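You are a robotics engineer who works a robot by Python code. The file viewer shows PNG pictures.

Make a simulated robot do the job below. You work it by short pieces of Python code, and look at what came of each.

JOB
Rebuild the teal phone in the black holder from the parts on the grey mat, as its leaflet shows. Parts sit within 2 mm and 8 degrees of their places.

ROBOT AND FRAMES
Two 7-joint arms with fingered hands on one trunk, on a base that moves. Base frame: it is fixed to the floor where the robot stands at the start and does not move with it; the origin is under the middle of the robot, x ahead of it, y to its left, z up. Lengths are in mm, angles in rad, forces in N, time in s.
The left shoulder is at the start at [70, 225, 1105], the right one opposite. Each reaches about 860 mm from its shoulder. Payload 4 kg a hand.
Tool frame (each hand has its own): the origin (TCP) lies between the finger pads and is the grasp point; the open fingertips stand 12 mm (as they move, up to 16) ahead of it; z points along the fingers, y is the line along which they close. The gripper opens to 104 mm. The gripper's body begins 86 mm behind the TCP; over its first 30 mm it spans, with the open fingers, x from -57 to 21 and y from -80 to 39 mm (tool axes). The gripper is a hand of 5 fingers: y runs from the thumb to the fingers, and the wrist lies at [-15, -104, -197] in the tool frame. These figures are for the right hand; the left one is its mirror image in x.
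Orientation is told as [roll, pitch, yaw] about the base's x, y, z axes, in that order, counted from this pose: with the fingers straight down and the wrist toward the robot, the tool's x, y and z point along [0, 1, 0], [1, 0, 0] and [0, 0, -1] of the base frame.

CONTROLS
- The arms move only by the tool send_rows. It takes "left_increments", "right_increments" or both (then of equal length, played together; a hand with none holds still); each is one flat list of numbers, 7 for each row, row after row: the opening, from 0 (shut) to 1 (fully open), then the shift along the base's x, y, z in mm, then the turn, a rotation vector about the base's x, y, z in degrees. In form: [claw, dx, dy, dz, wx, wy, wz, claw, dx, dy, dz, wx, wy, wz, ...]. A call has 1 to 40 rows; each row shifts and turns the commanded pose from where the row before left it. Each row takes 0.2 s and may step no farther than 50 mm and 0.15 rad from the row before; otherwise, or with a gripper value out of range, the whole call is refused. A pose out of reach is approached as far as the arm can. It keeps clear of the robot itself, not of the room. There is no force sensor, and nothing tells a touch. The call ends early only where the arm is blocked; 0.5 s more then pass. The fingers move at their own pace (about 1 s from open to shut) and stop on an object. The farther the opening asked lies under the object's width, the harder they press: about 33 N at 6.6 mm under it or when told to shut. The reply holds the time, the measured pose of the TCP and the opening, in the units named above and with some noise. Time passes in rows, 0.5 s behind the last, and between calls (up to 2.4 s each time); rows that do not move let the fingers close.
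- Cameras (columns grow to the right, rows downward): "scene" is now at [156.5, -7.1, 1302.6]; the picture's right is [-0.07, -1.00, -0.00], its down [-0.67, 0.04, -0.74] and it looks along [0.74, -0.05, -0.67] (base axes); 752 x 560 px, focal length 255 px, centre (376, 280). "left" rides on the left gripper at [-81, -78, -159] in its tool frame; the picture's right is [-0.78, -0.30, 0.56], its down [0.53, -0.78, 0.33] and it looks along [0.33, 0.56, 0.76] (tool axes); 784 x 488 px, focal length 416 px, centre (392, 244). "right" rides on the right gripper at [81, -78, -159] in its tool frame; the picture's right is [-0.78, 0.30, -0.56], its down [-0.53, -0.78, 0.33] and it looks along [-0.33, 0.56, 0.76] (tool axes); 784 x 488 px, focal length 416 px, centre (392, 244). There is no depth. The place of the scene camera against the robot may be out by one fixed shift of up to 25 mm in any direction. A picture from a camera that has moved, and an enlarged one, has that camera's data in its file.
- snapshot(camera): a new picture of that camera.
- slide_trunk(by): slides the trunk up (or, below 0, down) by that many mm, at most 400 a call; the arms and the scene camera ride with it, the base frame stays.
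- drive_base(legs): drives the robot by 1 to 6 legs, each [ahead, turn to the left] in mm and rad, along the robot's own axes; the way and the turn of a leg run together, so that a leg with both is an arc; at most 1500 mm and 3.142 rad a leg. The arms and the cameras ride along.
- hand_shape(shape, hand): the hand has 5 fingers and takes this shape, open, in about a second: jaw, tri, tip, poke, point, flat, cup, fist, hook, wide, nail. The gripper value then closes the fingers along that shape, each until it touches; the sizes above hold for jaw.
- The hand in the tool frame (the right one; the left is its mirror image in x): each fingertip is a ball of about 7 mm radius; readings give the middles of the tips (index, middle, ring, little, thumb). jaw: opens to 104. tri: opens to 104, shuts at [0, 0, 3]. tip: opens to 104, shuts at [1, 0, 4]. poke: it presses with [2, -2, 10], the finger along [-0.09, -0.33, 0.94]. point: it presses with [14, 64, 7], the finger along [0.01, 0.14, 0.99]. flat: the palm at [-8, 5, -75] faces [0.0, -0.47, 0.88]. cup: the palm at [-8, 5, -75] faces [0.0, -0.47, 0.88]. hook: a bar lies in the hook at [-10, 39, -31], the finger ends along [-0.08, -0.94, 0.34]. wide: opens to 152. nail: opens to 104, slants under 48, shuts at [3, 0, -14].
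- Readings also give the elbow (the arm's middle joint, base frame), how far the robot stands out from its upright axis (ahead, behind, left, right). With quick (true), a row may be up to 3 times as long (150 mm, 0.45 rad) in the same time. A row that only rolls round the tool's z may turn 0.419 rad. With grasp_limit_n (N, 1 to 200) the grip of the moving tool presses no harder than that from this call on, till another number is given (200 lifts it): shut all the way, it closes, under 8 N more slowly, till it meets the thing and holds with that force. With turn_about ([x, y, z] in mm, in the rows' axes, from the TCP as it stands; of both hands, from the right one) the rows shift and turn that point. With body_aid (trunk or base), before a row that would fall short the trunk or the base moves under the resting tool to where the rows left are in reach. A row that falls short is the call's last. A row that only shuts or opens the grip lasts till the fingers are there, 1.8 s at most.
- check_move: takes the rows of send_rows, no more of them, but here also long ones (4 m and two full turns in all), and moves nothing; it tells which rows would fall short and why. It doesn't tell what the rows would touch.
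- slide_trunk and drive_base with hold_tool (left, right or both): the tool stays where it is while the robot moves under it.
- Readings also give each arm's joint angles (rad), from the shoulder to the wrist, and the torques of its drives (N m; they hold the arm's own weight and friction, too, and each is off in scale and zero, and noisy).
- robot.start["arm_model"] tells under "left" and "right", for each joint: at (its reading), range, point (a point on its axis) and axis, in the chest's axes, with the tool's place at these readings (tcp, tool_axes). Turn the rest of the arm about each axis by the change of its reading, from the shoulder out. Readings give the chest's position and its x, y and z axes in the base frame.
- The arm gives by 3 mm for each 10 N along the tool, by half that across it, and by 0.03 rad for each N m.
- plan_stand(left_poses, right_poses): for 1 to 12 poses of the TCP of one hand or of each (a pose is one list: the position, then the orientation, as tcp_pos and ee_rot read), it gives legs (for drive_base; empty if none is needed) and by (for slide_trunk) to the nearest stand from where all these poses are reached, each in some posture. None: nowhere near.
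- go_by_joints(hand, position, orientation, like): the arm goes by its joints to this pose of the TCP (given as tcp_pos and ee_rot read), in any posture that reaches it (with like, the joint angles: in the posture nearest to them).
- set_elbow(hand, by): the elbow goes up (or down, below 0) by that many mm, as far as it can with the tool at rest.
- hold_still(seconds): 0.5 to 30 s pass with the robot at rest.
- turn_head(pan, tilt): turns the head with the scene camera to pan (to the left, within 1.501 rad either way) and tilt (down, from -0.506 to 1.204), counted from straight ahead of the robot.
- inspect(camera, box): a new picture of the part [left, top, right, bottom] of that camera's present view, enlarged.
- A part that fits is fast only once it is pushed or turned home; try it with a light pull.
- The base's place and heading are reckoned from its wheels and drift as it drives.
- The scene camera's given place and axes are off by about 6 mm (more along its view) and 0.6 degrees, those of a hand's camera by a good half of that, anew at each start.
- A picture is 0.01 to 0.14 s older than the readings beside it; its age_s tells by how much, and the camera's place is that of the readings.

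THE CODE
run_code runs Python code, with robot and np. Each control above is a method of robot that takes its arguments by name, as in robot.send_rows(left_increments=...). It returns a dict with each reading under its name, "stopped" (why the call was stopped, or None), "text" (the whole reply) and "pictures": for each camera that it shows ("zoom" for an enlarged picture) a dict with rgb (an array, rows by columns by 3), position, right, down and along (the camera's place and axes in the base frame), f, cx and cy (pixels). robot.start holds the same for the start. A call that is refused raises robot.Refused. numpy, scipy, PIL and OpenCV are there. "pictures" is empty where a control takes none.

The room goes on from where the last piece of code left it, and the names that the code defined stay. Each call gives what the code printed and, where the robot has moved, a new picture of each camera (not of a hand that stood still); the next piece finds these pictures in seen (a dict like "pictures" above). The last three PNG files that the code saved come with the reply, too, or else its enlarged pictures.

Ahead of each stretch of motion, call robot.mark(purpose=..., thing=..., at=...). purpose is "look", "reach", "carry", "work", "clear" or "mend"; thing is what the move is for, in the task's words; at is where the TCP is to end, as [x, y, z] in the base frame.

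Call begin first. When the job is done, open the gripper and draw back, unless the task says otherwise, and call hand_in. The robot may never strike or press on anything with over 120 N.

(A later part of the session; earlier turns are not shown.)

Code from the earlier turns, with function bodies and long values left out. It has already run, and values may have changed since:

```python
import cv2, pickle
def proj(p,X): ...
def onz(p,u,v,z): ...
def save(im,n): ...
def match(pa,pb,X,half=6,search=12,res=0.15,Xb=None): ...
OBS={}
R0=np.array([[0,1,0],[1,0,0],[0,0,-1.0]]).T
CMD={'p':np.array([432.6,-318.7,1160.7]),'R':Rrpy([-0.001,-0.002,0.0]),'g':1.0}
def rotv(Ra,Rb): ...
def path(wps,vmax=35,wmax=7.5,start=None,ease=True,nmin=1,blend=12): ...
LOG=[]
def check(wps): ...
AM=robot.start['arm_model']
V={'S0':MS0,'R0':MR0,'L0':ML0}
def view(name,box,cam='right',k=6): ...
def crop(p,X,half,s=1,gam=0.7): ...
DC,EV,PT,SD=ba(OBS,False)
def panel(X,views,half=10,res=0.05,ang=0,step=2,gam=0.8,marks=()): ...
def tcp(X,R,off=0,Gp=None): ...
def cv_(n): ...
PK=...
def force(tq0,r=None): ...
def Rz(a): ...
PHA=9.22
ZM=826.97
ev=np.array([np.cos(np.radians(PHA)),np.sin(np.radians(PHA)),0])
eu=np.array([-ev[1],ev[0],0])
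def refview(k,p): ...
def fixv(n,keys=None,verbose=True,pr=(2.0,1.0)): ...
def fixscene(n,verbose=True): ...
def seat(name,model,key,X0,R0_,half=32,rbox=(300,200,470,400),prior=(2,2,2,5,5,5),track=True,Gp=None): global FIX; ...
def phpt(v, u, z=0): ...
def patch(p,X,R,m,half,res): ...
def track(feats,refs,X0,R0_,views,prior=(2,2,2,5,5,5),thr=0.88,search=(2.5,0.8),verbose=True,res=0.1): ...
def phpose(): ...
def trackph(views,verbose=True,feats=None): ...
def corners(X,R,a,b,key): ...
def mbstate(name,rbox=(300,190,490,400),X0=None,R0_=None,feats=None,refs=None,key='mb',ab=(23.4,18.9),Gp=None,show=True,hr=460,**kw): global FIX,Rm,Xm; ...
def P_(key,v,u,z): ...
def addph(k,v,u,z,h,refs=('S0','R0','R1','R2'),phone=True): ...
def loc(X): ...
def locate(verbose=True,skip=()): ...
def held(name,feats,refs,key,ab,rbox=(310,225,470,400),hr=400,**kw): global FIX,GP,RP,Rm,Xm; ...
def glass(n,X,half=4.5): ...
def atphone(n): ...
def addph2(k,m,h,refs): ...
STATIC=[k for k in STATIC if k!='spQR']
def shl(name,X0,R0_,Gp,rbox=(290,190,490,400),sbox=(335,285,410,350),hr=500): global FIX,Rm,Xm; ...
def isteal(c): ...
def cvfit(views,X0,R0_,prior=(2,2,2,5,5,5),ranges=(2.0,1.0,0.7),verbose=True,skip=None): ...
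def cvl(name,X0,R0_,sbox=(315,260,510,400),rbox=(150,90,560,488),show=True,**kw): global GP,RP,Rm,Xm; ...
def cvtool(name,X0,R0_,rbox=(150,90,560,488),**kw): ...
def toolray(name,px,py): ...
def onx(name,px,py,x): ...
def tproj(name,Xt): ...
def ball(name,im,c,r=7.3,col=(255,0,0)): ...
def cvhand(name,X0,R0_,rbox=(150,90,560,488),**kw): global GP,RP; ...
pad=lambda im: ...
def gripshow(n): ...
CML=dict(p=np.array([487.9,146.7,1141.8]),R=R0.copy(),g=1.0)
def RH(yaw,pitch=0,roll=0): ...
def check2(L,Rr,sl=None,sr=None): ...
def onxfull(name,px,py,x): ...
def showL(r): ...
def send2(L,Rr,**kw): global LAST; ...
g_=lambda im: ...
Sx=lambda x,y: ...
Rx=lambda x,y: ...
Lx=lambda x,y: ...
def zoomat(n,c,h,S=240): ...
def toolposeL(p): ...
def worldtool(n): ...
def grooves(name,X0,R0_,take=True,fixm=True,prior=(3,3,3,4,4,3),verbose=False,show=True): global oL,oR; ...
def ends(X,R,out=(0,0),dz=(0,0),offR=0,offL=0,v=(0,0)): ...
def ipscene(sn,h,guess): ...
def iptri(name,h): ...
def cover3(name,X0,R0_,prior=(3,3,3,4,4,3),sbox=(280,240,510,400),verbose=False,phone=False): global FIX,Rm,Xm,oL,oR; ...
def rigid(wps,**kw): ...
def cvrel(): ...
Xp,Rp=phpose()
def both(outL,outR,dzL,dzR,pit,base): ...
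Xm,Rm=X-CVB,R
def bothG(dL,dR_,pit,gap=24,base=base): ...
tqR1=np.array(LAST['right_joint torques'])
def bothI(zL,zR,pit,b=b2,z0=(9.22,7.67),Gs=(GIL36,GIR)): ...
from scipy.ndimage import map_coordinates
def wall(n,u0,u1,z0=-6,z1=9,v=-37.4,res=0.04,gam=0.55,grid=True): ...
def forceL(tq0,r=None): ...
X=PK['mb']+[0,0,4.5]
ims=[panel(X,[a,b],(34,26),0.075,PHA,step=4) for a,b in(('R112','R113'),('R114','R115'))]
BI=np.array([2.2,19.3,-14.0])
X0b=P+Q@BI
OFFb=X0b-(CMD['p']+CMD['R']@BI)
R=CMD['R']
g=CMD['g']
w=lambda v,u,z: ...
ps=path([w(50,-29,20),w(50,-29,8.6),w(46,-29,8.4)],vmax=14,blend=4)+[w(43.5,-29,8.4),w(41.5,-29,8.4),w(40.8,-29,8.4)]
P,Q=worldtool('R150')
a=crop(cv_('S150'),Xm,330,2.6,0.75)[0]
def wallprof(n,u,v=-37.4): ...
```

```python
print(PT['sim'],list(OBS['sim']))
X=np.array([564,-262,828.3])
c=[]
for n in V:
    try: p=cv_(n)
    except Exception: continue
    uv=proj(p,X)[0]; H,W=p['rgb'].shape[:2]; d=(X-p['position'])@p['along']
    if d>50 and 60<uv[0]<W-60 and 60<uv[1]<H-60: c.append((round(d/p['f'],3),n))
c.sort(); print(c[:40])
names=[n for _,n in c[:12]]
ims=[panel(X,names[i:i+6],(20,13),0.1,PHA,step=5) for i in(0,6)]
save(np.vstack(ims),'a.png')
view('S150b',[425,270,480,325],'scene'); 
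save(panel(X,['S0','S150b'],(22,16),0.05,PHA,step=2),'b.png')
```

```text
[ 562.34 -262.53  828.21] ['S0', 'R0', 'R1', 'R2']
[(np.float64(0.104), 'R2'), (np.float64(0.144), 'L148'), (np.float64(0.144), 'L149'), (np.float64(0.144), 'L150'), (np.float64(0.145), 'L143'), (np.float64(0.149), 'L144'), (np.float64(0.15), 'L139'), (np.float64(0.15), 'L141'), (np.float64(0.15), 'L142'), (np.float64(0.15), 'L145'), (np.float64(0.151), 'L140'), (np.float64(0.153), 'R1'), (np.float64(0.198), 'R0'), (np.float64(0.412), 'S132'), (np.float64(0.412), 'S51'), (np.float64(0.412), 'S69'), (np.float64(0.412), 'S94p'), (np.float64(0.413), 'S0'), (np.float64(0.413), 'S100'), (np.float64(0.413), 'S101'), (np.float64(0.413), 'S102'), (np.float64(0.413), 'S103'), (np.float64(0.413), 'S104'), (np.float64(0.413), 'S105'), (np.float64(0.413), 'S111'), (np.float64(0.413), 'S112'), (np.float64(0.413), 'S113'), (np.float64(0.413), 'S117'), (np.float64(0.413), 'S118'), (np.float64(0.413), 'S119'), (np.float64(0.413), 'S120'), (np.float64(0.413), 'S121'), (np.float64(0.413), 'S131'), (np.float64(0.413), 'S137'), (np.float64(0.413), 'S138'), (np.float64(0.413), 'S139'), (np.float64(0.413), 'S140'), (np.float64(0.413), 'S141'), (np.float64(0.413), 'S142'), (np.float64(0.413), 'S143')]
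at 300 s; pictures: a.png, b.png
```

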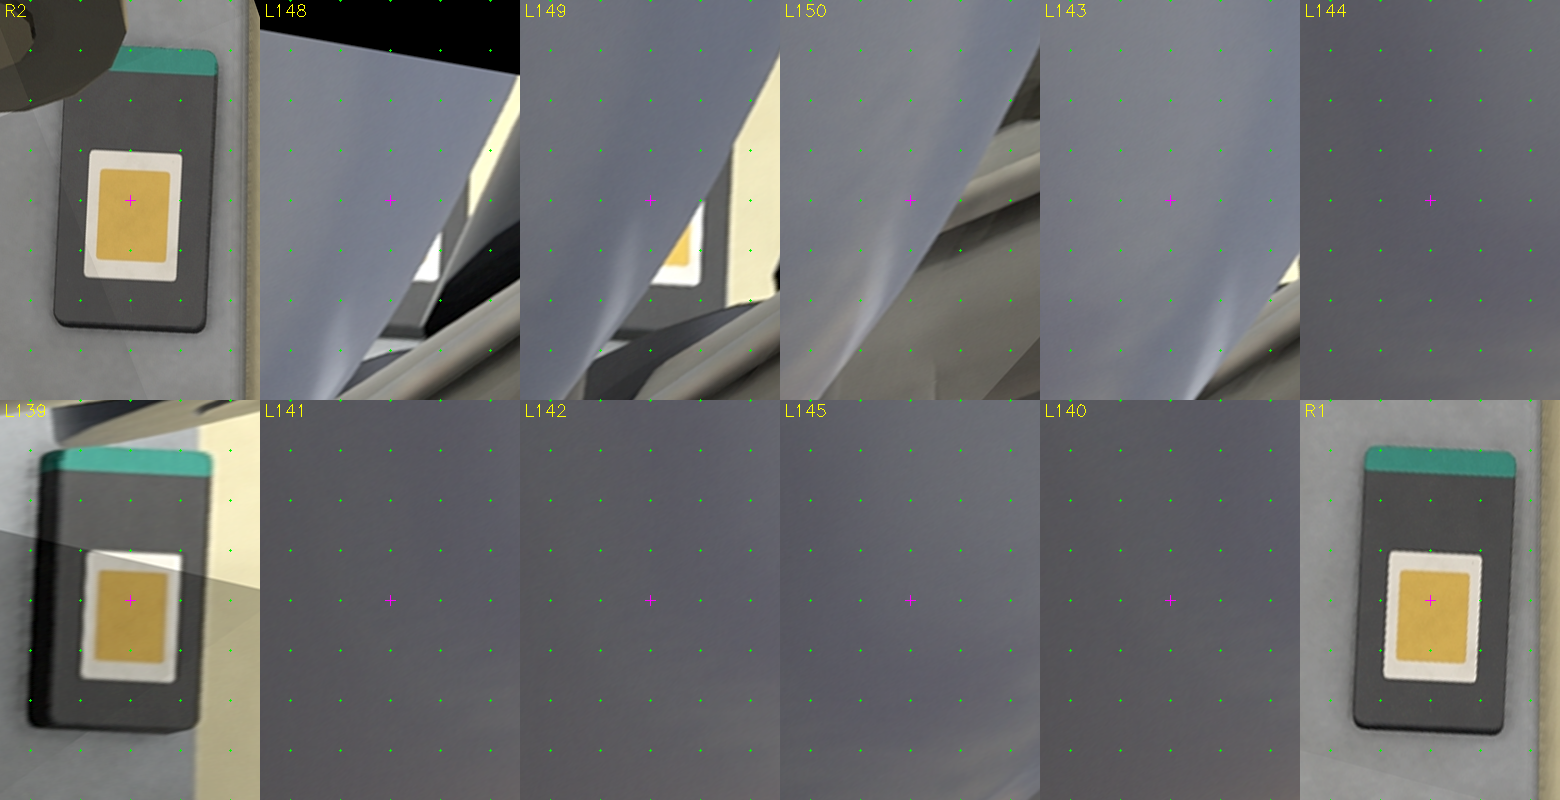

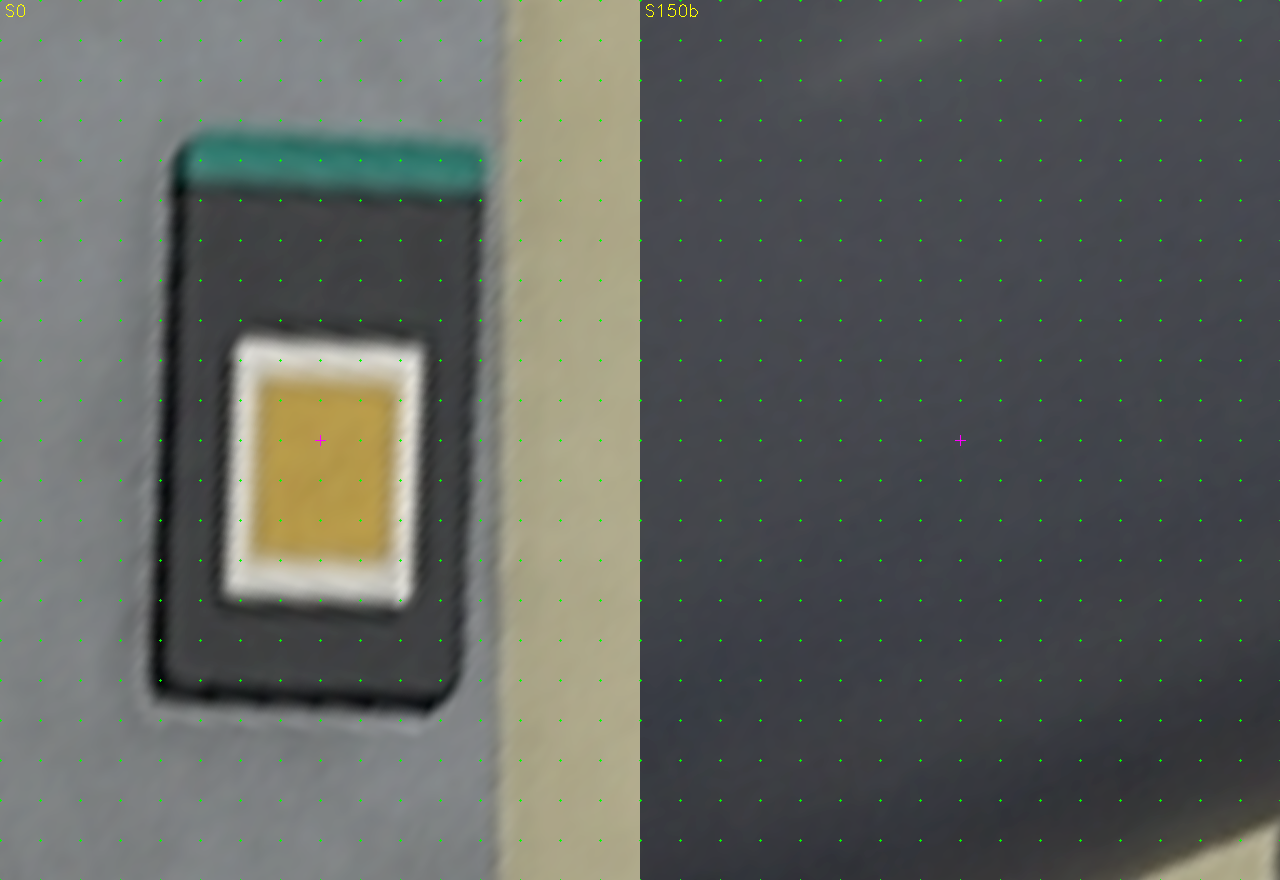

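```python
ZS=828.3
SC=np.array([564,-262,ZS])+1.15*ev-0.5*eu; SA=PHA-2.45
save(panel(SC,['R1','R2','S0'],(17,10),0.04,SA,step=2,marks=[(14,7.5)]),'a.png')
save(panel(np.r_[SC[:2],ZM]+20*eu,['R1','S0'],(70,70),0.2,PHA,step=10),'b.png')
print(SC,SA)
save(np.vstack([wall(n,46,78,-6,7,res=0.03) for n in('L140','S140','R112','R113')]),'c.png')
```

```text
[ 565.22 -262.3   828.3 ] 7.226930149741464
at 300 s; pictures: a.png, b.png, c.png
```

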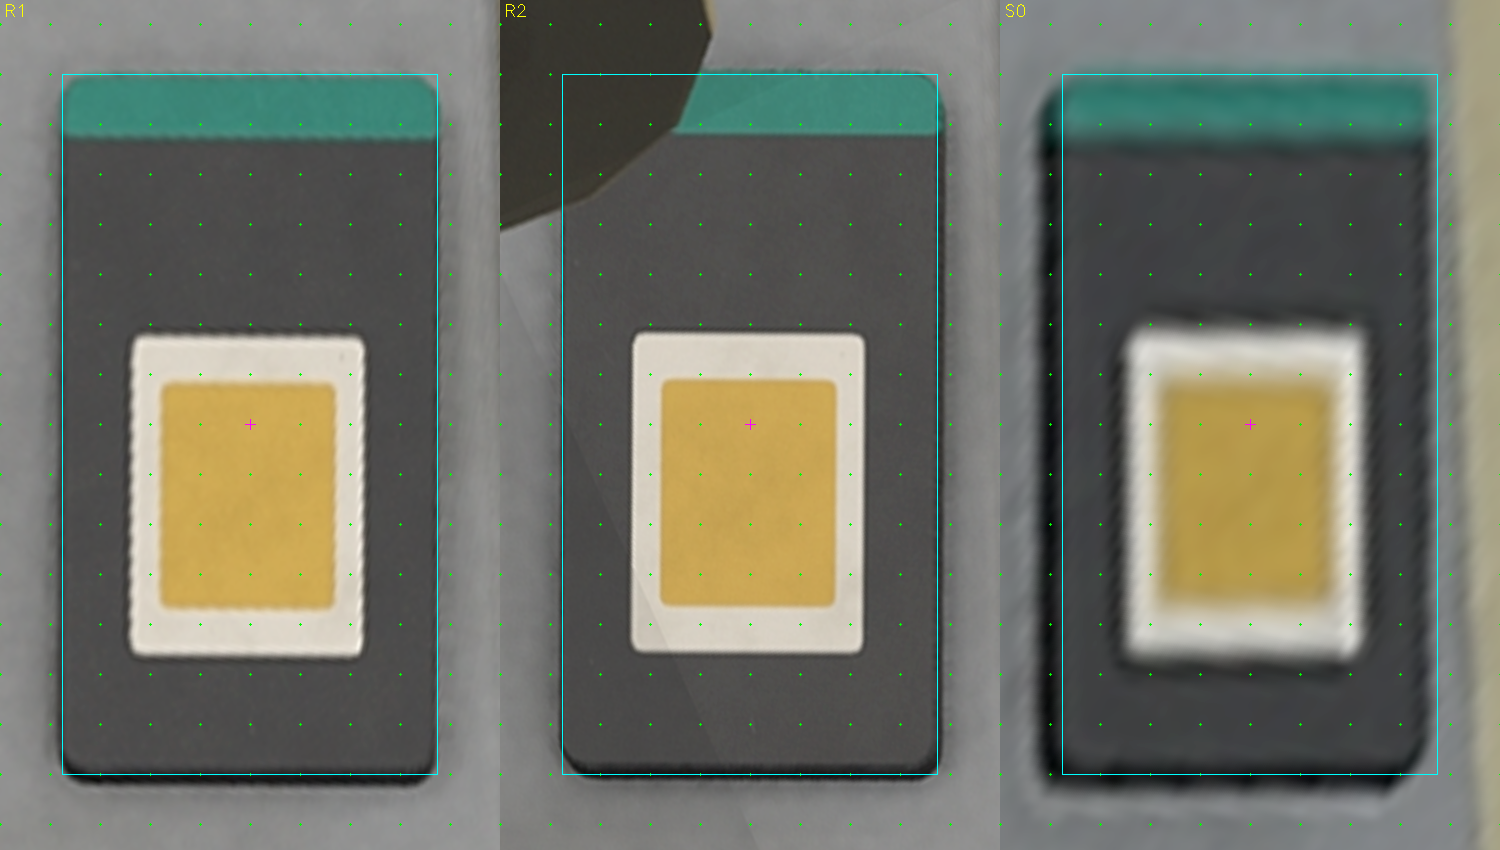

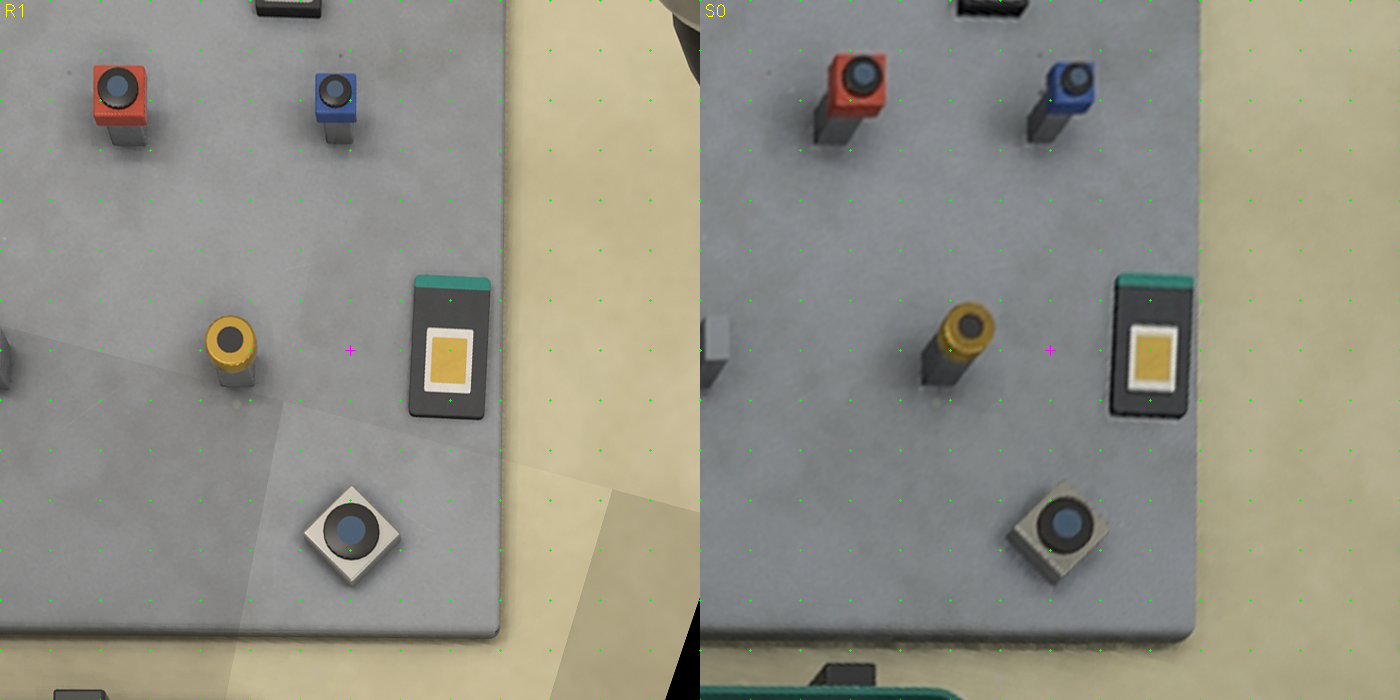

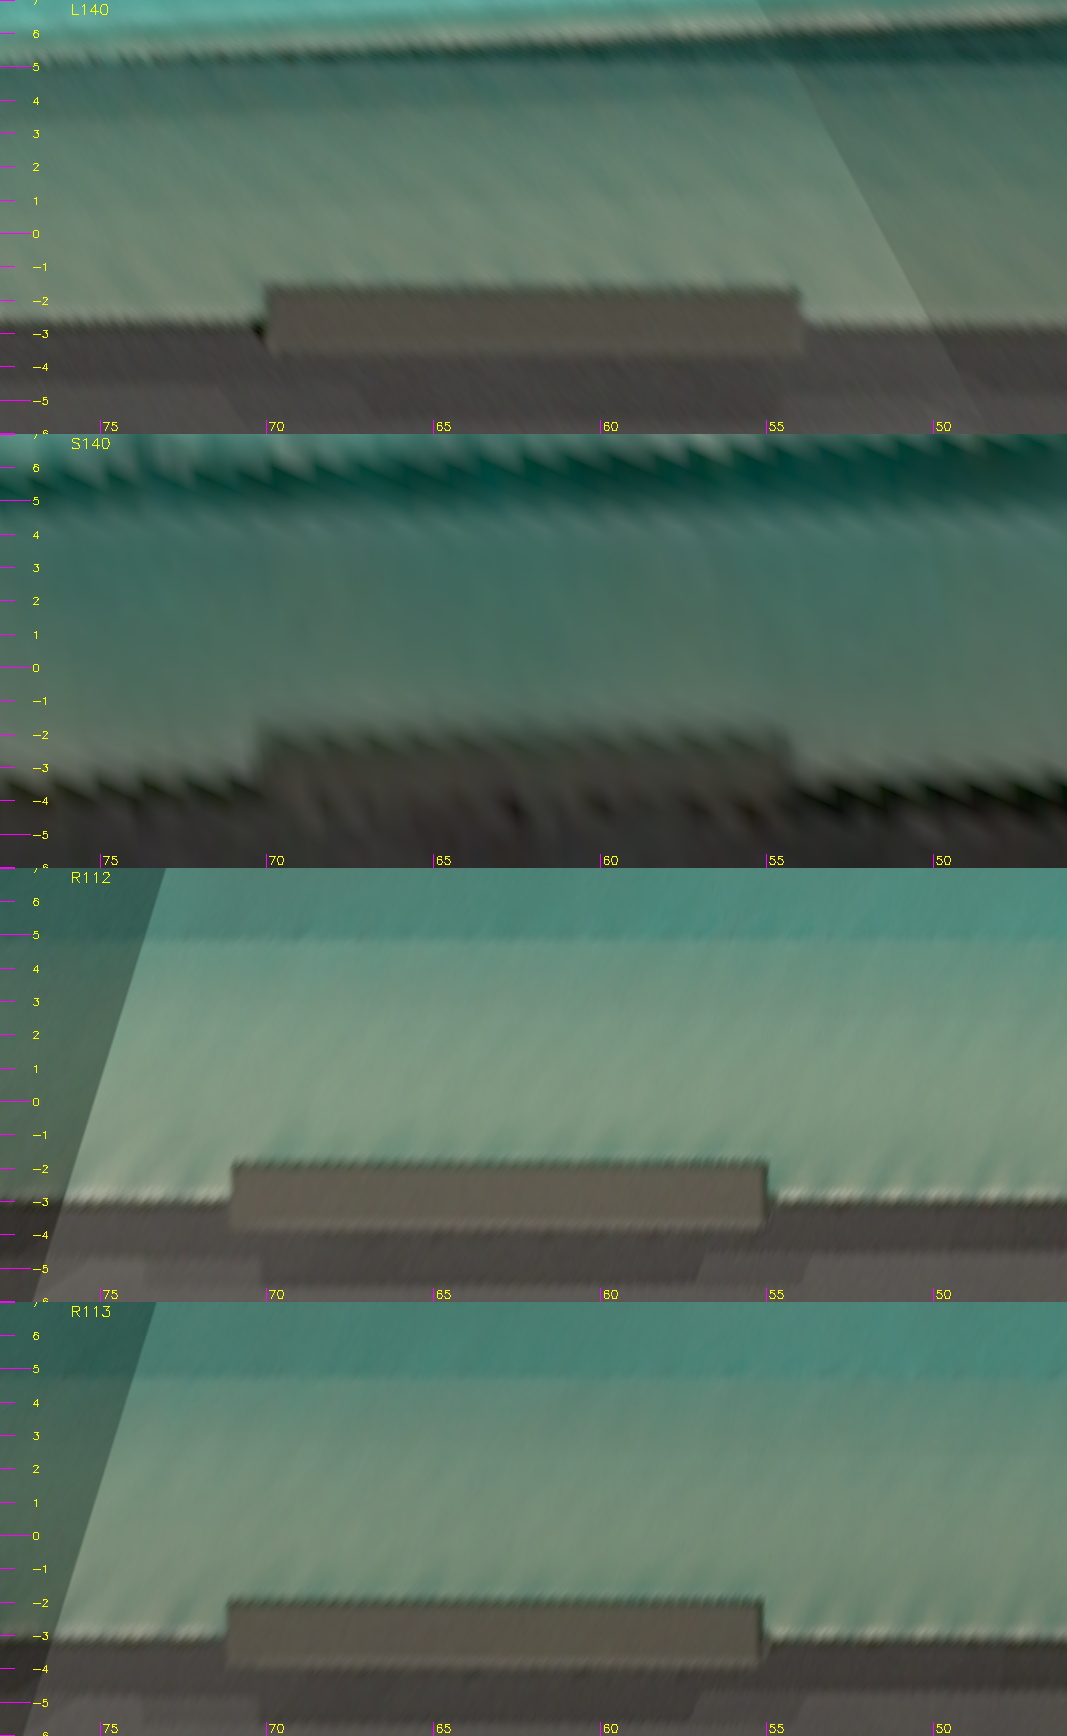

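```python
P,Q=worldtool('R150')
def toolpanel(n,x,yc,zc,half=(22,18),res=0.06,P=P,Q=Q):
    p=cv_(n); ys=np.arange(yc+half[0],yc-half[0],-res); zs=np.arange(zc-half[1],zc+half[1],res); Y,Z=np.meshgrid(ys,zs)
    W=P+np.stack([np.full(Y.size,x),Y.ravel(),Z.ravel()],1)@Q.T; uv=proj(p,W)-0.5
    im=np.stack([map_coordinates(p['rgb'][...,c].astype(float),[uv[:,1],uv[:,0]],order=1) for c in range(3)],-1).reshape(*Y.shape,3)
    im=(255*(im/255.)**0.6).astype(np.uint8).copy()
    for y in np.arange(np.ceil((yc-half[0])/5)*5,yc+half[0],5):
        for z in np.arange(np.ceil((zc-half[1])/5)*5,zc+half[1],5): cv2.drawMarker(im,(int((ys[0]-y)/res),int((z-zs[0])/res)),(0,255,0),cv2.MARKER_CROSS,5,1)
        cv2.putText(im,'%d'%y,(int((ys[0]-y)/res),14),0,0.4,(255,255,0),1)
    for z in np.arange(np.ceil((zc-half[1])/5)*5,zc+half[1],5): cv2.putText(im,'%d'%z,(2,int((z-zs[0])/res)),0,0.4,(255,255,0),1)
    return im
save(np.vstack([np.hstack([toolpanel(n,x,yc,-18) for n in('R150','S150')]) for x,yc in((8,-36),(5,34))]),'a.png')
```

```text
at 300 s; pictures: a.png
```

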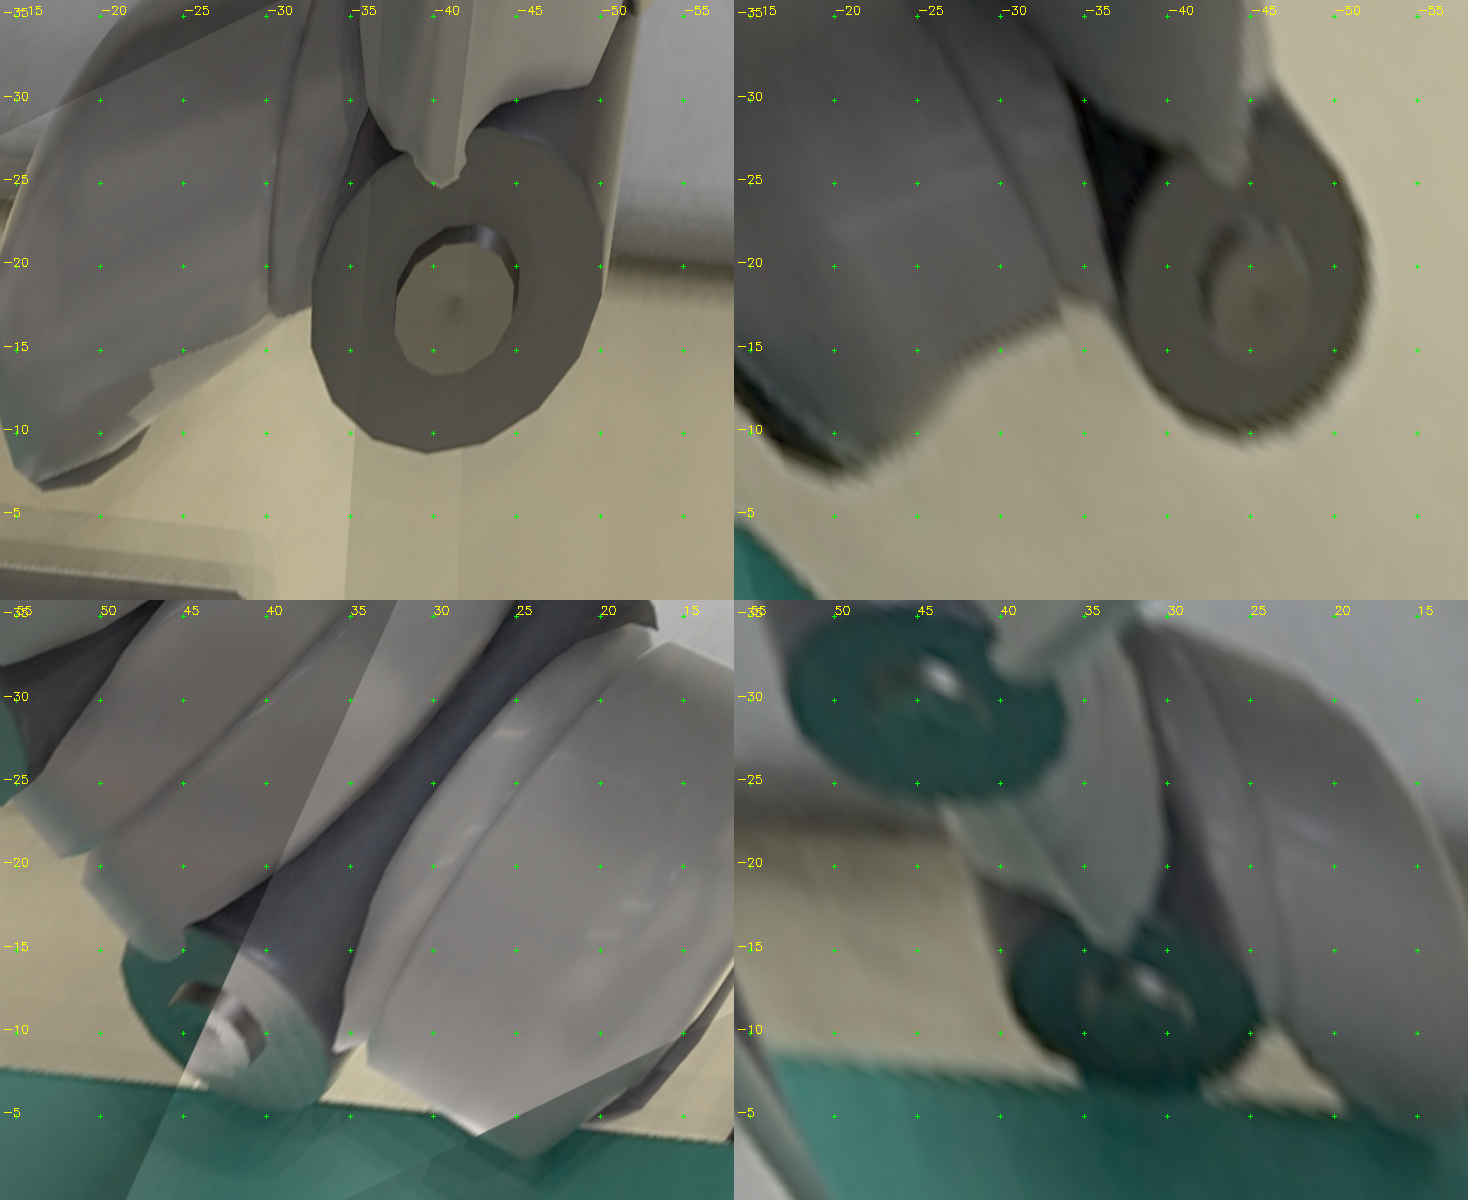

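```python
def tri2(a,b):
    A=np.zeros((3,3));B=np.zeros(3)
    for n,pt in(a,b):
        o=cv_(n)['position']; d=P+Q@np.array(pt,float)-o; d/=np.linalg.norm(d); M=np.eye(3)-np.outer(d,d); A+=M; B+=M@o
    return Q.T@(np.linalg.solve(A,B)-P)
print('thumb IP disc',tri2(('R150',(8,-41.5,-18.5)),('S150',(8,-44.7,-19))))
print('index DIP disc',tri2(('R150',(5,42.5,-11)),('S150',(5,32,-11.8))))
print('thumb nail tip',tri2(('R150',(8,-16.3,-6.7)),('S150',(8,-20.5,-7.3))))
print(Q.T@(cv_('S150')['position']-P),Q.T@(cv_('R150')['position']-P))
```

```text
thumb IP disc [ 10.06 -42.5  -22.56]
index DIP disc [  9.43  35.48 -19.65]
thumb nail tip [ 10.3  -18.2  -11.49]
[ 262.62  239.62 -484.07] [  81.32  -75.63 -155.48]
at 300 s; pictures: none, as the robot has not moved
```

```python
sv=Rz(SA)@[1,0,0]; su=Rz(SA)@[0,1,0]
SC=SC+0.05*su
DG=3.2
SG=np.r_[SC[:2],ZM]+(14-DG)*sv+0.7*su
RS=RH(SA-90); gS=16/104
hov=tcp(SG+[0,0,8],RS,0)
p0=CMD['p']; R1=CMD['R']
wp=[(p0+5*ev+[0,0,6],R1,CMD['g']),(p0+15*ev+[0,0,32],RH(80),CMD['g']),(0.5*(p0+hov)+[10,0,48],RH(5),20/104),(hov+[0,0,28],RH(-70),gS),(hov,RS,gS)]
Rr=path(wp,vmax=30,wmax=8.2)
LH=np.array([487.9,146.7,1141.8])
L=path([(CML['p']+[0,12,45],CML['R'],CML['g']),(LH,R0,1.0)],start=CML,vmax=32,wmax=7.5,blend=25)
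print(len(Rr),len(L),max(np.linalg.norm(rotv(a[1],b[1])) for a,b in zip(Rr[:-1],Rr[1:])))
Lp=L+[L[-1]]*(len(Rr)-len(L))
print(check2(Lp,Rr))
```

```text
31 17 0.1397249695498173
every row is in reach
left fingertips at the last pose, as now bent (base frame): [[512.0, 144.0, 1155.0], [483.0, 155.0, 1188.0], [480.0, 171.0, 1196.0], [479.0, 183.0, 1203.0], [461.0, 145.0, 1156.0]]
right fingertips at the last pose, as now bent (base frame): [[576.0, -280.0, 838.0], [563.0, -258.0, 871.0], [546.0, -257.0, 879.0], [535.0, -257.0, 886.0], [572.0, -241.0, 839.0]]
at 300 s; pictures: scene
```

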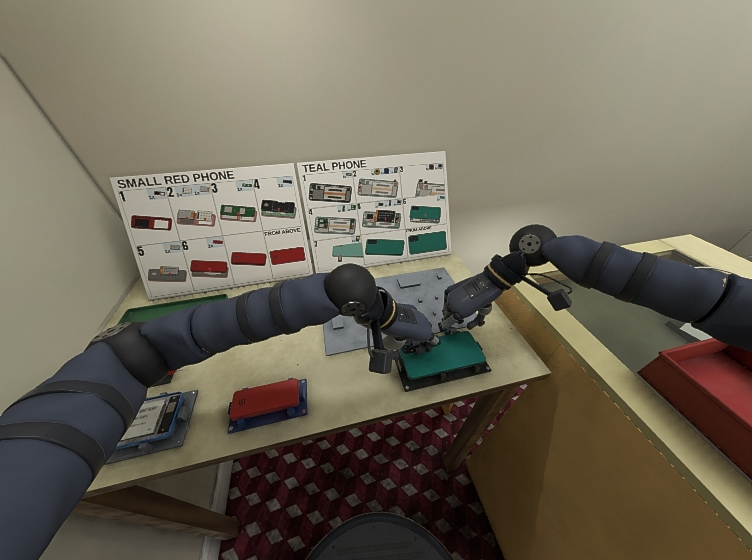

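```python
for c,r in LOG:
    y=np.degrees(r['right_ee_rot'][2])
    if y<20: print(r['time_s'],round(y),r['right_tcp_pos'],r['right_elbow'],r['right_joint angles'])
print(AM['right']['range'])
```

```text
29.7 9 [606.2, -238.0, 836.4] [271.9, -477.9, 1031.4] [1.203, 0.92, -1.293, 1.742, 0.937, -1.077, 0.731]
30.6 9 [607.2, -235.7, 826.9] [272.9, -473.6, 1029.2] [1.187, 0.909, -1.299, 1.726, 0.922, -1.059, 0.733]
32.2 9 [607.3, -235.8, 827.3] [272.9, -473.6, 1029.2] [1.187, 0.911, -1.299, 1.726, 0.922, -1.061, 0.733]
35.7 3 [399.7, -93.7, 848.2] [316.8, -422.6, 1004.3] [1.171, 0.698, -1.419, 2.44, 0.635, -1.738, 1.529]
47.5 9 [399.6, -90.7, 848.1] [311.7, -428.0, 1009.9] [1.187, 0.728, -1.447, 2.44, 0.634, -1.644, 1.447]
48.8 9 [401.2, -91.2, 839.6] [310.5, -431.7, 1005.8] [1.171, 0.731, -1.461, 2.431, 0.607, -1.63, 1.445]
50.3 9 [401.2, -91.2, 839.5] [308.2, -433.4, 1008.8] [1.171, 0.731, -1.459, 2.431, 0.609, -1.63, 1.443]
52.3 9 [384.1, -93.9, 839.0] [305.4, -434.9, 1004.6] [1.159, 0.742, -1.478, 2.484, 0.583, -1.653, 1.478]
64.6 -172 [408.1, -81.0, 848.3] [380.9, -333.7, 1067.3] [1.45, 0.394, -1.595, 1.59, 2.032, -1.815, -2.028]
66.1 -171 [411.5, -84.2, 841.0] [381.2, -330.3, 1066.0] [1.438, 0.389, -1.6, 1.573, 2.014, -1.817, -2.053]
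66.6 -171 [411.5, -84.2, 841.0] [381.2, -330.3, 1066.0] [1.44, 0.389, -1.6, 1.573, 2.014, -1.817, -2.053]
67.3 -171 [411.1, -82.2, 842.0] [381.2, -330.3, 1066.0] [1.44, 0.389, -1.6, 1.574, 2.016, -1.819, -2.051]
68.6 -171 [411.1, -82.3, 842.0] [381.2, -330.3, 1066.0] [1.44, 0.389, -1.6, 1.574, 2.016, -1.819, -2.051]
70.1 -171 [425.2, -82.0, 837.4] [382.7, -323.6, 1064.3] [1.449, 0.365, -1.618, 1.506, 2.016, -1.826, -2.096]
129.3 6 [475.8, 38.7, 823.0] [389.1, -295.9, 1061.1] [1.454, 0.272, -1.723, 1.943, 0.747, -1.473, 1.655]
130.2 6 [476.1, 39.5, 818.2] [389.9, -296.0, 1063.8] [1.447, 0.272, -1.728, 1.937, 0.738, -1.468, 1.655]
131.7 6 [476.7, 38.5, 817.4] [388.5, -293.6, 1056.5] [1.445, 0.272, -1.728, 1.936, 0.735, -1.468, 1.656]
132.6 6 [477.1, 38.6, 828.8] [391.4, -294.1, 1064.5] [1.459, 0.274, -1.709, 1.944, 0.757, -1.482, 1.646]
239.8 9 [634.2, 15.7, 865.0] [393.6, -283.9, 1138.2] [1.689, 0.237, -1.874, 1.435, 1.089, -1.026, 1.26]
242.6 9 [634.0, 16.5, 837.0] [393.4, -282.5, 1120.9] [1.637, 0.23, -1.89, 1.419, 1.031, -0.998, 1.285]
243.5 9 [634.0, 16.6, 837.0] [393.4, -282.5, 1120.9] [1.637, 0.23, -1.89, 1.419, 1.031, -0.998, 1.285]
245.4 9 [633.8, 14.4, 841.2] [397.7, -284.0, 1121.0] [1.642, 0.232, -1.885, 1.421, 1.038, -1.004, 1.279]
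248.4 9 [633.8, 14.4, 840.8] [397.7, -284.0, 1121.0] [1.642, 0.232, -1.885, 1.422, 1.037, -1.004, 1.279]
249.7 9 [629.4, 12.8, 839.1] [394.5, -288.6, 1127.1] [1.658, 0.241, -1.909, 1.445, 1.038, -0.993, 1.304]
250.5 9 [629.4, 12.9, 838.6] [395.4, -288.6, 1123.1] [1.656, 0.241, -1.911, 1.452, 1.025, -0.993, 1.316]
251.6 9 [629.2, 13.2, 838.7] [395.4, -288.6, 1123.1] [1.656, 0.241, -1.911, 1.452, 1.025, -0.993, 1.314]
252.9 9 [630.8, 13.1, 845.2] [395.9, -286.2, 1128.3] [1.667, 0.243, -1.904, 1.456, 1.035, -1.004, 1.309]
254.9 8 [630.1, 13.7, 838.5] [396.4, -281.9, 1124.2] [1.653, 0.236, -1.906, 1.447, 1.019, -1.009, 1.33]
256.6 8 [629.7, 13.5, 837.3] [392.1, -284.3, 1123.5] [1.651, 0.236, -1.906, 1.45, 1.016, -1.011, 1.333]
257.4 8 [628.0, 13.5, 840.1] [398.3, -287.0, 1126.5] [1.655, 0.236, -1.904, 1.45, 1.021, -1.012, 1.33]
258.5 8 [629.7, 13.9, 845.7] [394.2, -283.8, 1125.2] [1.662, 0.241, -1.897, 1.456, 1.028, -1.019, 1.325]
259.2 8 [629.8, 12.2, 845.2] [391.1, -284.1, 1129.0] [1.663, 0.241, -1.897, 1.456, 1.028, -1.019, 1.323]
263.4 9 [637.9, -6.1, 837.7] [391.8, -300.4, 1125.0] [1.662, 0.284, -1.916, 1.457, 1.033, -0.967, 1.278]
[[-1.15192, 2.96706], [-0.40143, 2.56563], [-2.56563, 2.56563], [0.03491, 2.51327], [-2.86234, 2.86234], [-2.00713, 2.00713], [-3.00197, 3.00197]]
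at 300 s; pictures: none, as the robot has not moved
```

```python
Rr=[(p,R,CMD['g'] if i<5 else gS) for i,(p,R,g) in enumerate(Rr)]
L=[(p,R,CML['g'] if i<5 else 1.0) for i,(p,R,g) in enumerate(L)]
robot.mark(purpose="reach",thing="SIM tray",at=[float(x) for x in Rr[-1][0]])
send2(L,Rr)
view('S151',[345,255,510,400],'scene'); FIX=STATIC; fixscene('S151',True)
view('R151',[150,60,640,488]); fixv('R151',None,pr=(3,2.5))
save(panel(SC,['R1','R151','S151'],(20,16),0.06,SA,step=2,marks=[(14,7.5)]),'a.png')
```

```text
t 306.9 tcp [571.6, -261.8, 824.3] err [-0.59  0.67 -1.67] rpy [  0.06  -0.17 -82.85] gap 16.6 tips [  2.9  15.2 -13.7] [  2.1 -15.3 -15.5] stop None
   q [1.511, 0.602, -1.738, 1.548, 1.086, -1.85, 2.382] tq [17.34, -0.51, 6.12, 0.51, -0.54, -0.75, -0.08] elbow [351.8, -395.9, 1085.6] chest [-0.7, 0.0, 1104.6]
  L tcp [488.0, 145.7, 1140.3] err [ 0.1 -1.  -1.5] rpy [0.17 0.11 0.17] gap 103.4 tips [ 0.  57.6  1.8] [ -0.3 -60.    2.4]
   q [1.936, 0.728, -1.229, 1.939, 1.428, -1.789, 1.162] tq [13.08, -2.22, 6.2, -2.02, -0.61, 0.47, 0.06] elbow [311.4, 427.5, 1205.3]
S151 marks ['spot2', 'spot3', 'spot4', 'spot6', 'spot8', 'spot9', 'sim', 'post2', 'scrNR'] x [ 0.01  0.16  0.04 -0.16 -0.01  0.07] rms 0.47
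R151 marks ['spot8'] x [-0.28  0.2   0.03  0.42  0.66 -0.45] rms 0.01
at 307 s; pictures: scene, right, left, a.png
```

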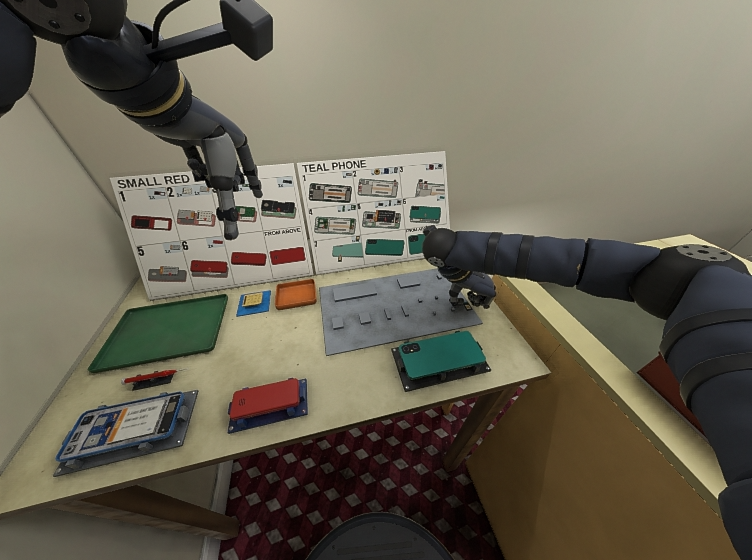

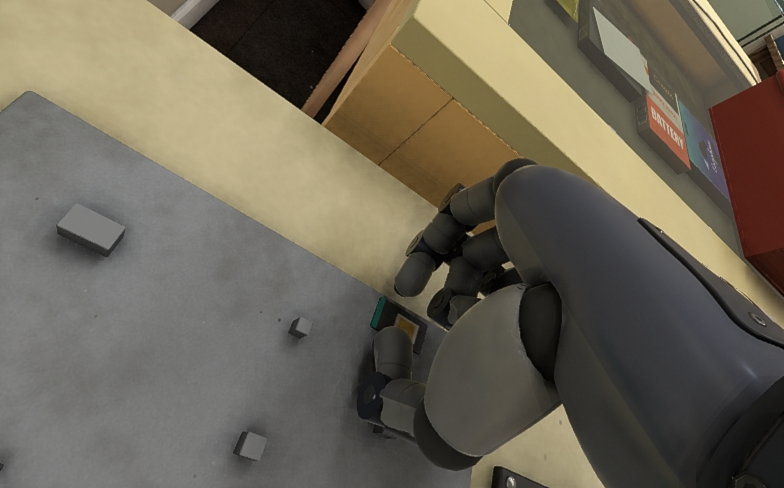

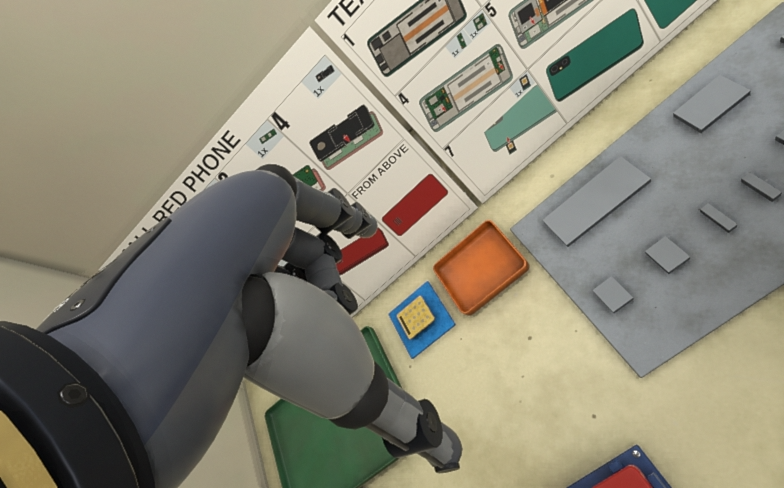

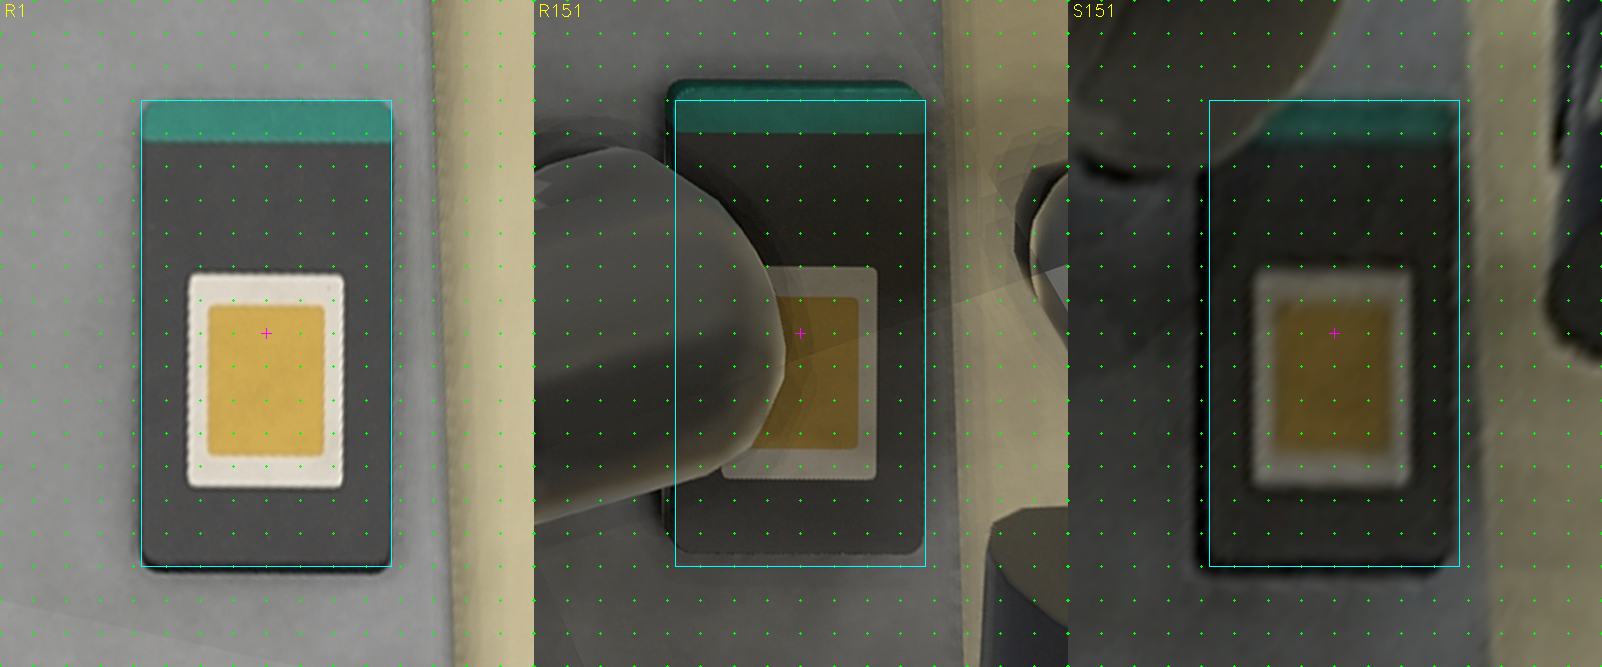

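```python
view('R151',[0,60,620,488]); fixv('R151',None,pr=(3,2.5))
for k in STATIC:
    uv=proj(cv_('R151'),PT[k])[0]/6+[0,60]; print(k,PT[k],uv.round())
ks=[k for k in STATIC if 10<proj(cv_('R151'),PT[k])[0][0]/6<610 and 10<proj(cv_('R151'),PT[k])[0][1]/6<420]
ims=[np.vstack([panel(PT[k],[n],6,0.05,0) for n in(refview(k,cv_('R151')),'R151')]) for k in ks]
print(ks); save(np.hstack(ims),'a.png')
X=SC+20*eu+45*ev; X[2]=835
save(panel(X,['R151','S151'],(60,45),0.12,PHA,step=10),'b.png')
```

```text
R151 marks ['spot8'] x [-0.28  0.19  0.03  0.4   0.67 -0.44] rms 0.01
spot1 [700.05  35.74 821.86] [ 4559. -2993.]
spot2 [ 737.26 -113.52  821.86] [-926.  508.]
spot3 [ 701.2  -183.19  826.85] [-110.  277.]
spot4 [ 594.34 -115.5   826.85] [ 60. 793.]
spot5 [504.86  31.11 826.85] [-519. 4215.]
spot6 [ 507.56 -141.39  826.85] [391. 746.]
spot7 [519.63 108.49 821.86] [ 3095. -7988.]
spot8 [ 446.83 -280.2   821.86] [561. 422.]
spot9 [ 428.91 -280.8   821.86] [580. 437.]
sim [ 562.34 -262.53  828.21] [407. 329.]
spotA [439.4 135.9 821.9] [  2516. -13956.]
spotB [535.3 156.1 821.9] [ 1559. -2743.]
spotC [501.6 183.  821.9] [ 1305. -2664.]
spotD [572.6 232.5 821.9] [ 1167. -1283.]
scrNL [371.89 -79.28 829.04] [ 639. 1169.]
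post1 [ 381.09 -146.71  845.67] [676. 859.]
post2 [ 392.61 -217.67  845.67] [659. 611.]
scrNR [ 398.89 -245.77  829.04] [620. 531.]
['spot8', 'spot9', 'sim']
at 307 s; pictures: a.png, b.png
```

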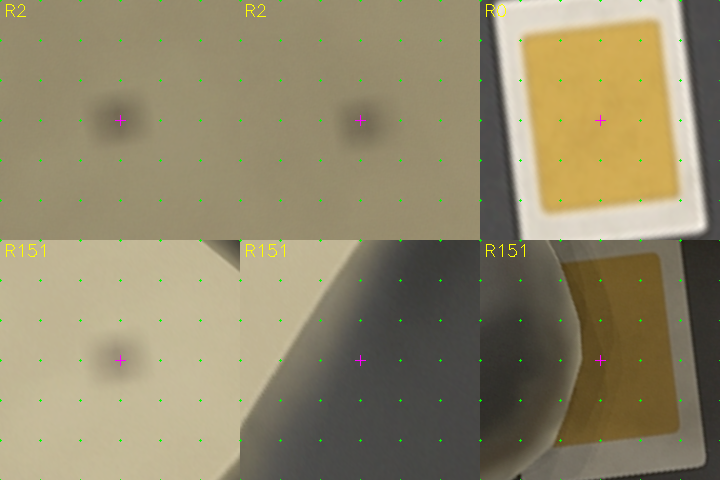

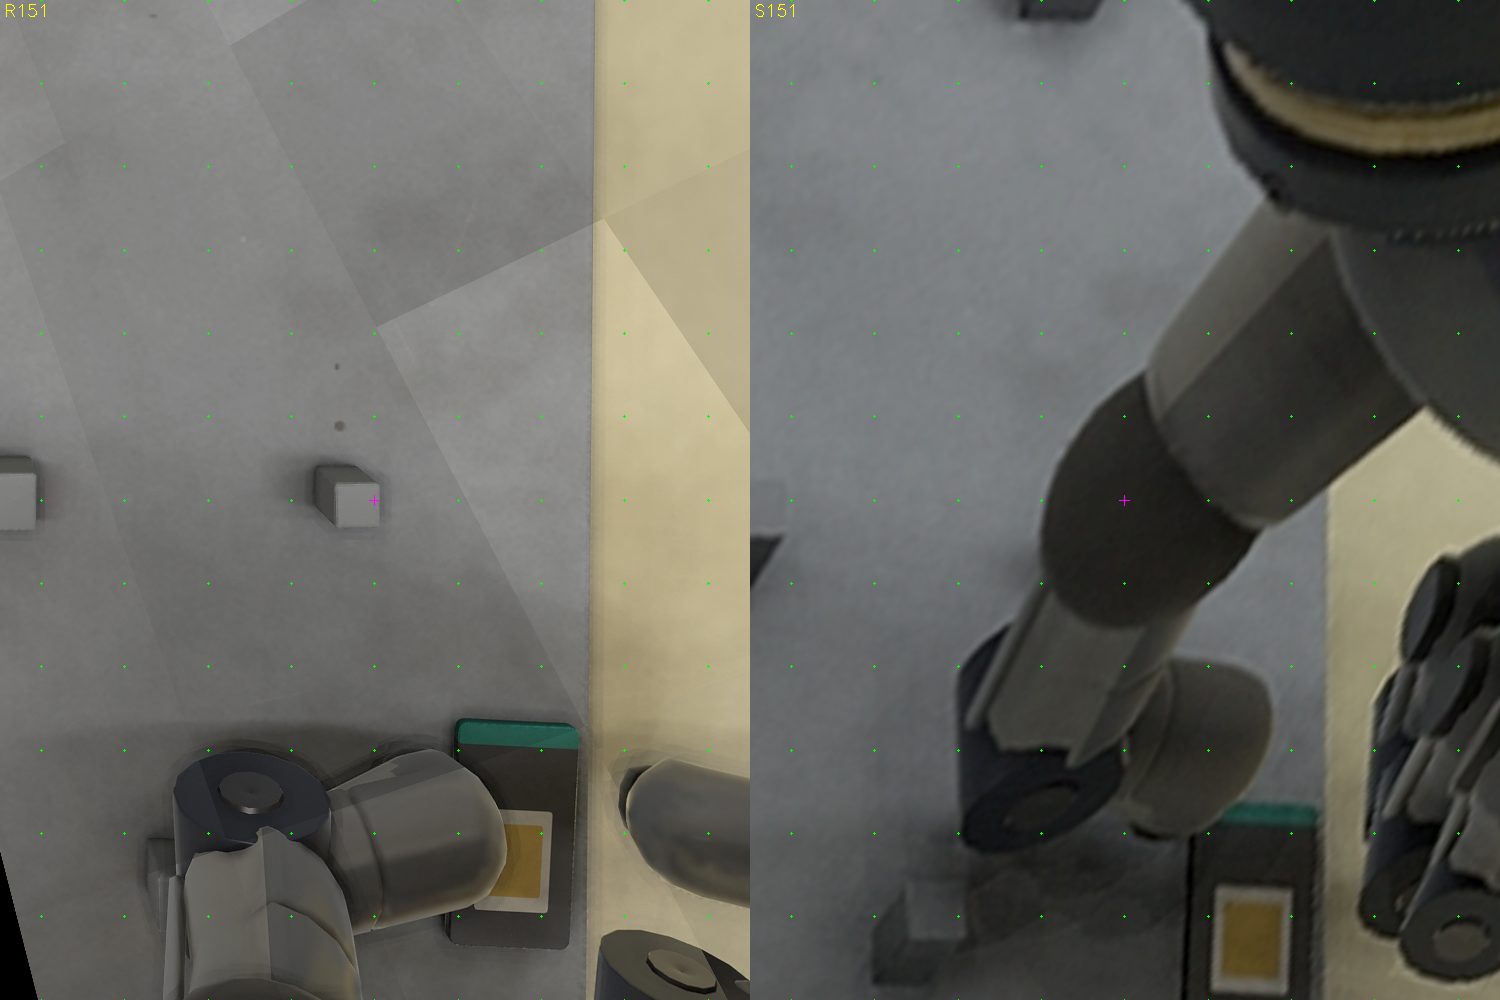

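```python
p=cv_('R151'); ZT=826.85
def px(u,v): return (u*6,(v-60)*6)
cands={'matA':(onz(p,*px(279.5,319.5),ZT),2.0),'matB':(onz(p,*px(37,198),ZT),2.5),'matC':(onz(p,*px(29,92),ZT),4),'simc':(SC+Rz(SA)@[-8.2,-3.6,0],2.0),'simt':(SC+Rz(SA)@[11.5,-5.5,0],1.8)}
ims=[]
for k,(X,h) in cands.items():
    row=[]
    for n in('R0','R1','R2','S0'):
        m=match(p,cv_(n),X,h,2,0.1)
        if m: print(k,n,round(m[2],2),onz(cv_(n),*m[1],X[2])-X)
        row.append(panel(X,[n],6,0.06,0))
    ims.append(np.vstack([panel(X,['R151'],6,0.06,0)]+row))
save(np.hstack(ims),'a.png')
```

```text
matA R0 0.4 [-0.54  1.37  0.  ]
matA R1 0.41 [ 1.59 -0.59 -0.  ]
matA R2 0.28 [-1.58  0.52  0.  ]
matA S0 0.33 [ 0.13 -1.87  0.  ]
matB R0 0.88 [-0.61 -0.05  0.  ]
matB S0 0.73 [-0.81  0.02  0.  ]
matC R0 0.98 [-0.94 -0.44  0.  ]
matC S0 0.97 [-1.82  0.41 -0.  ]
simc R0 0.98 [-0.36 -0.07  0.  ]
simc R1 0.99 [-0.43 -0.11  0.  ]
simc R2 0.99 [-0.31 -0.08  0.  ]
simc S0 0.95 [-0.3  -0.03  0.  ]
simt R0 0.99 [-0.61  1.29  0.  ]
simt R1 0.99 [-0.51 -0.16  0.  ]
simt R2 0.99 [-0.39  0.11  0.  ]
simt S0 0.97 [-0.5   0.67  0.  ]
at 307 s; pictures: a.png
```

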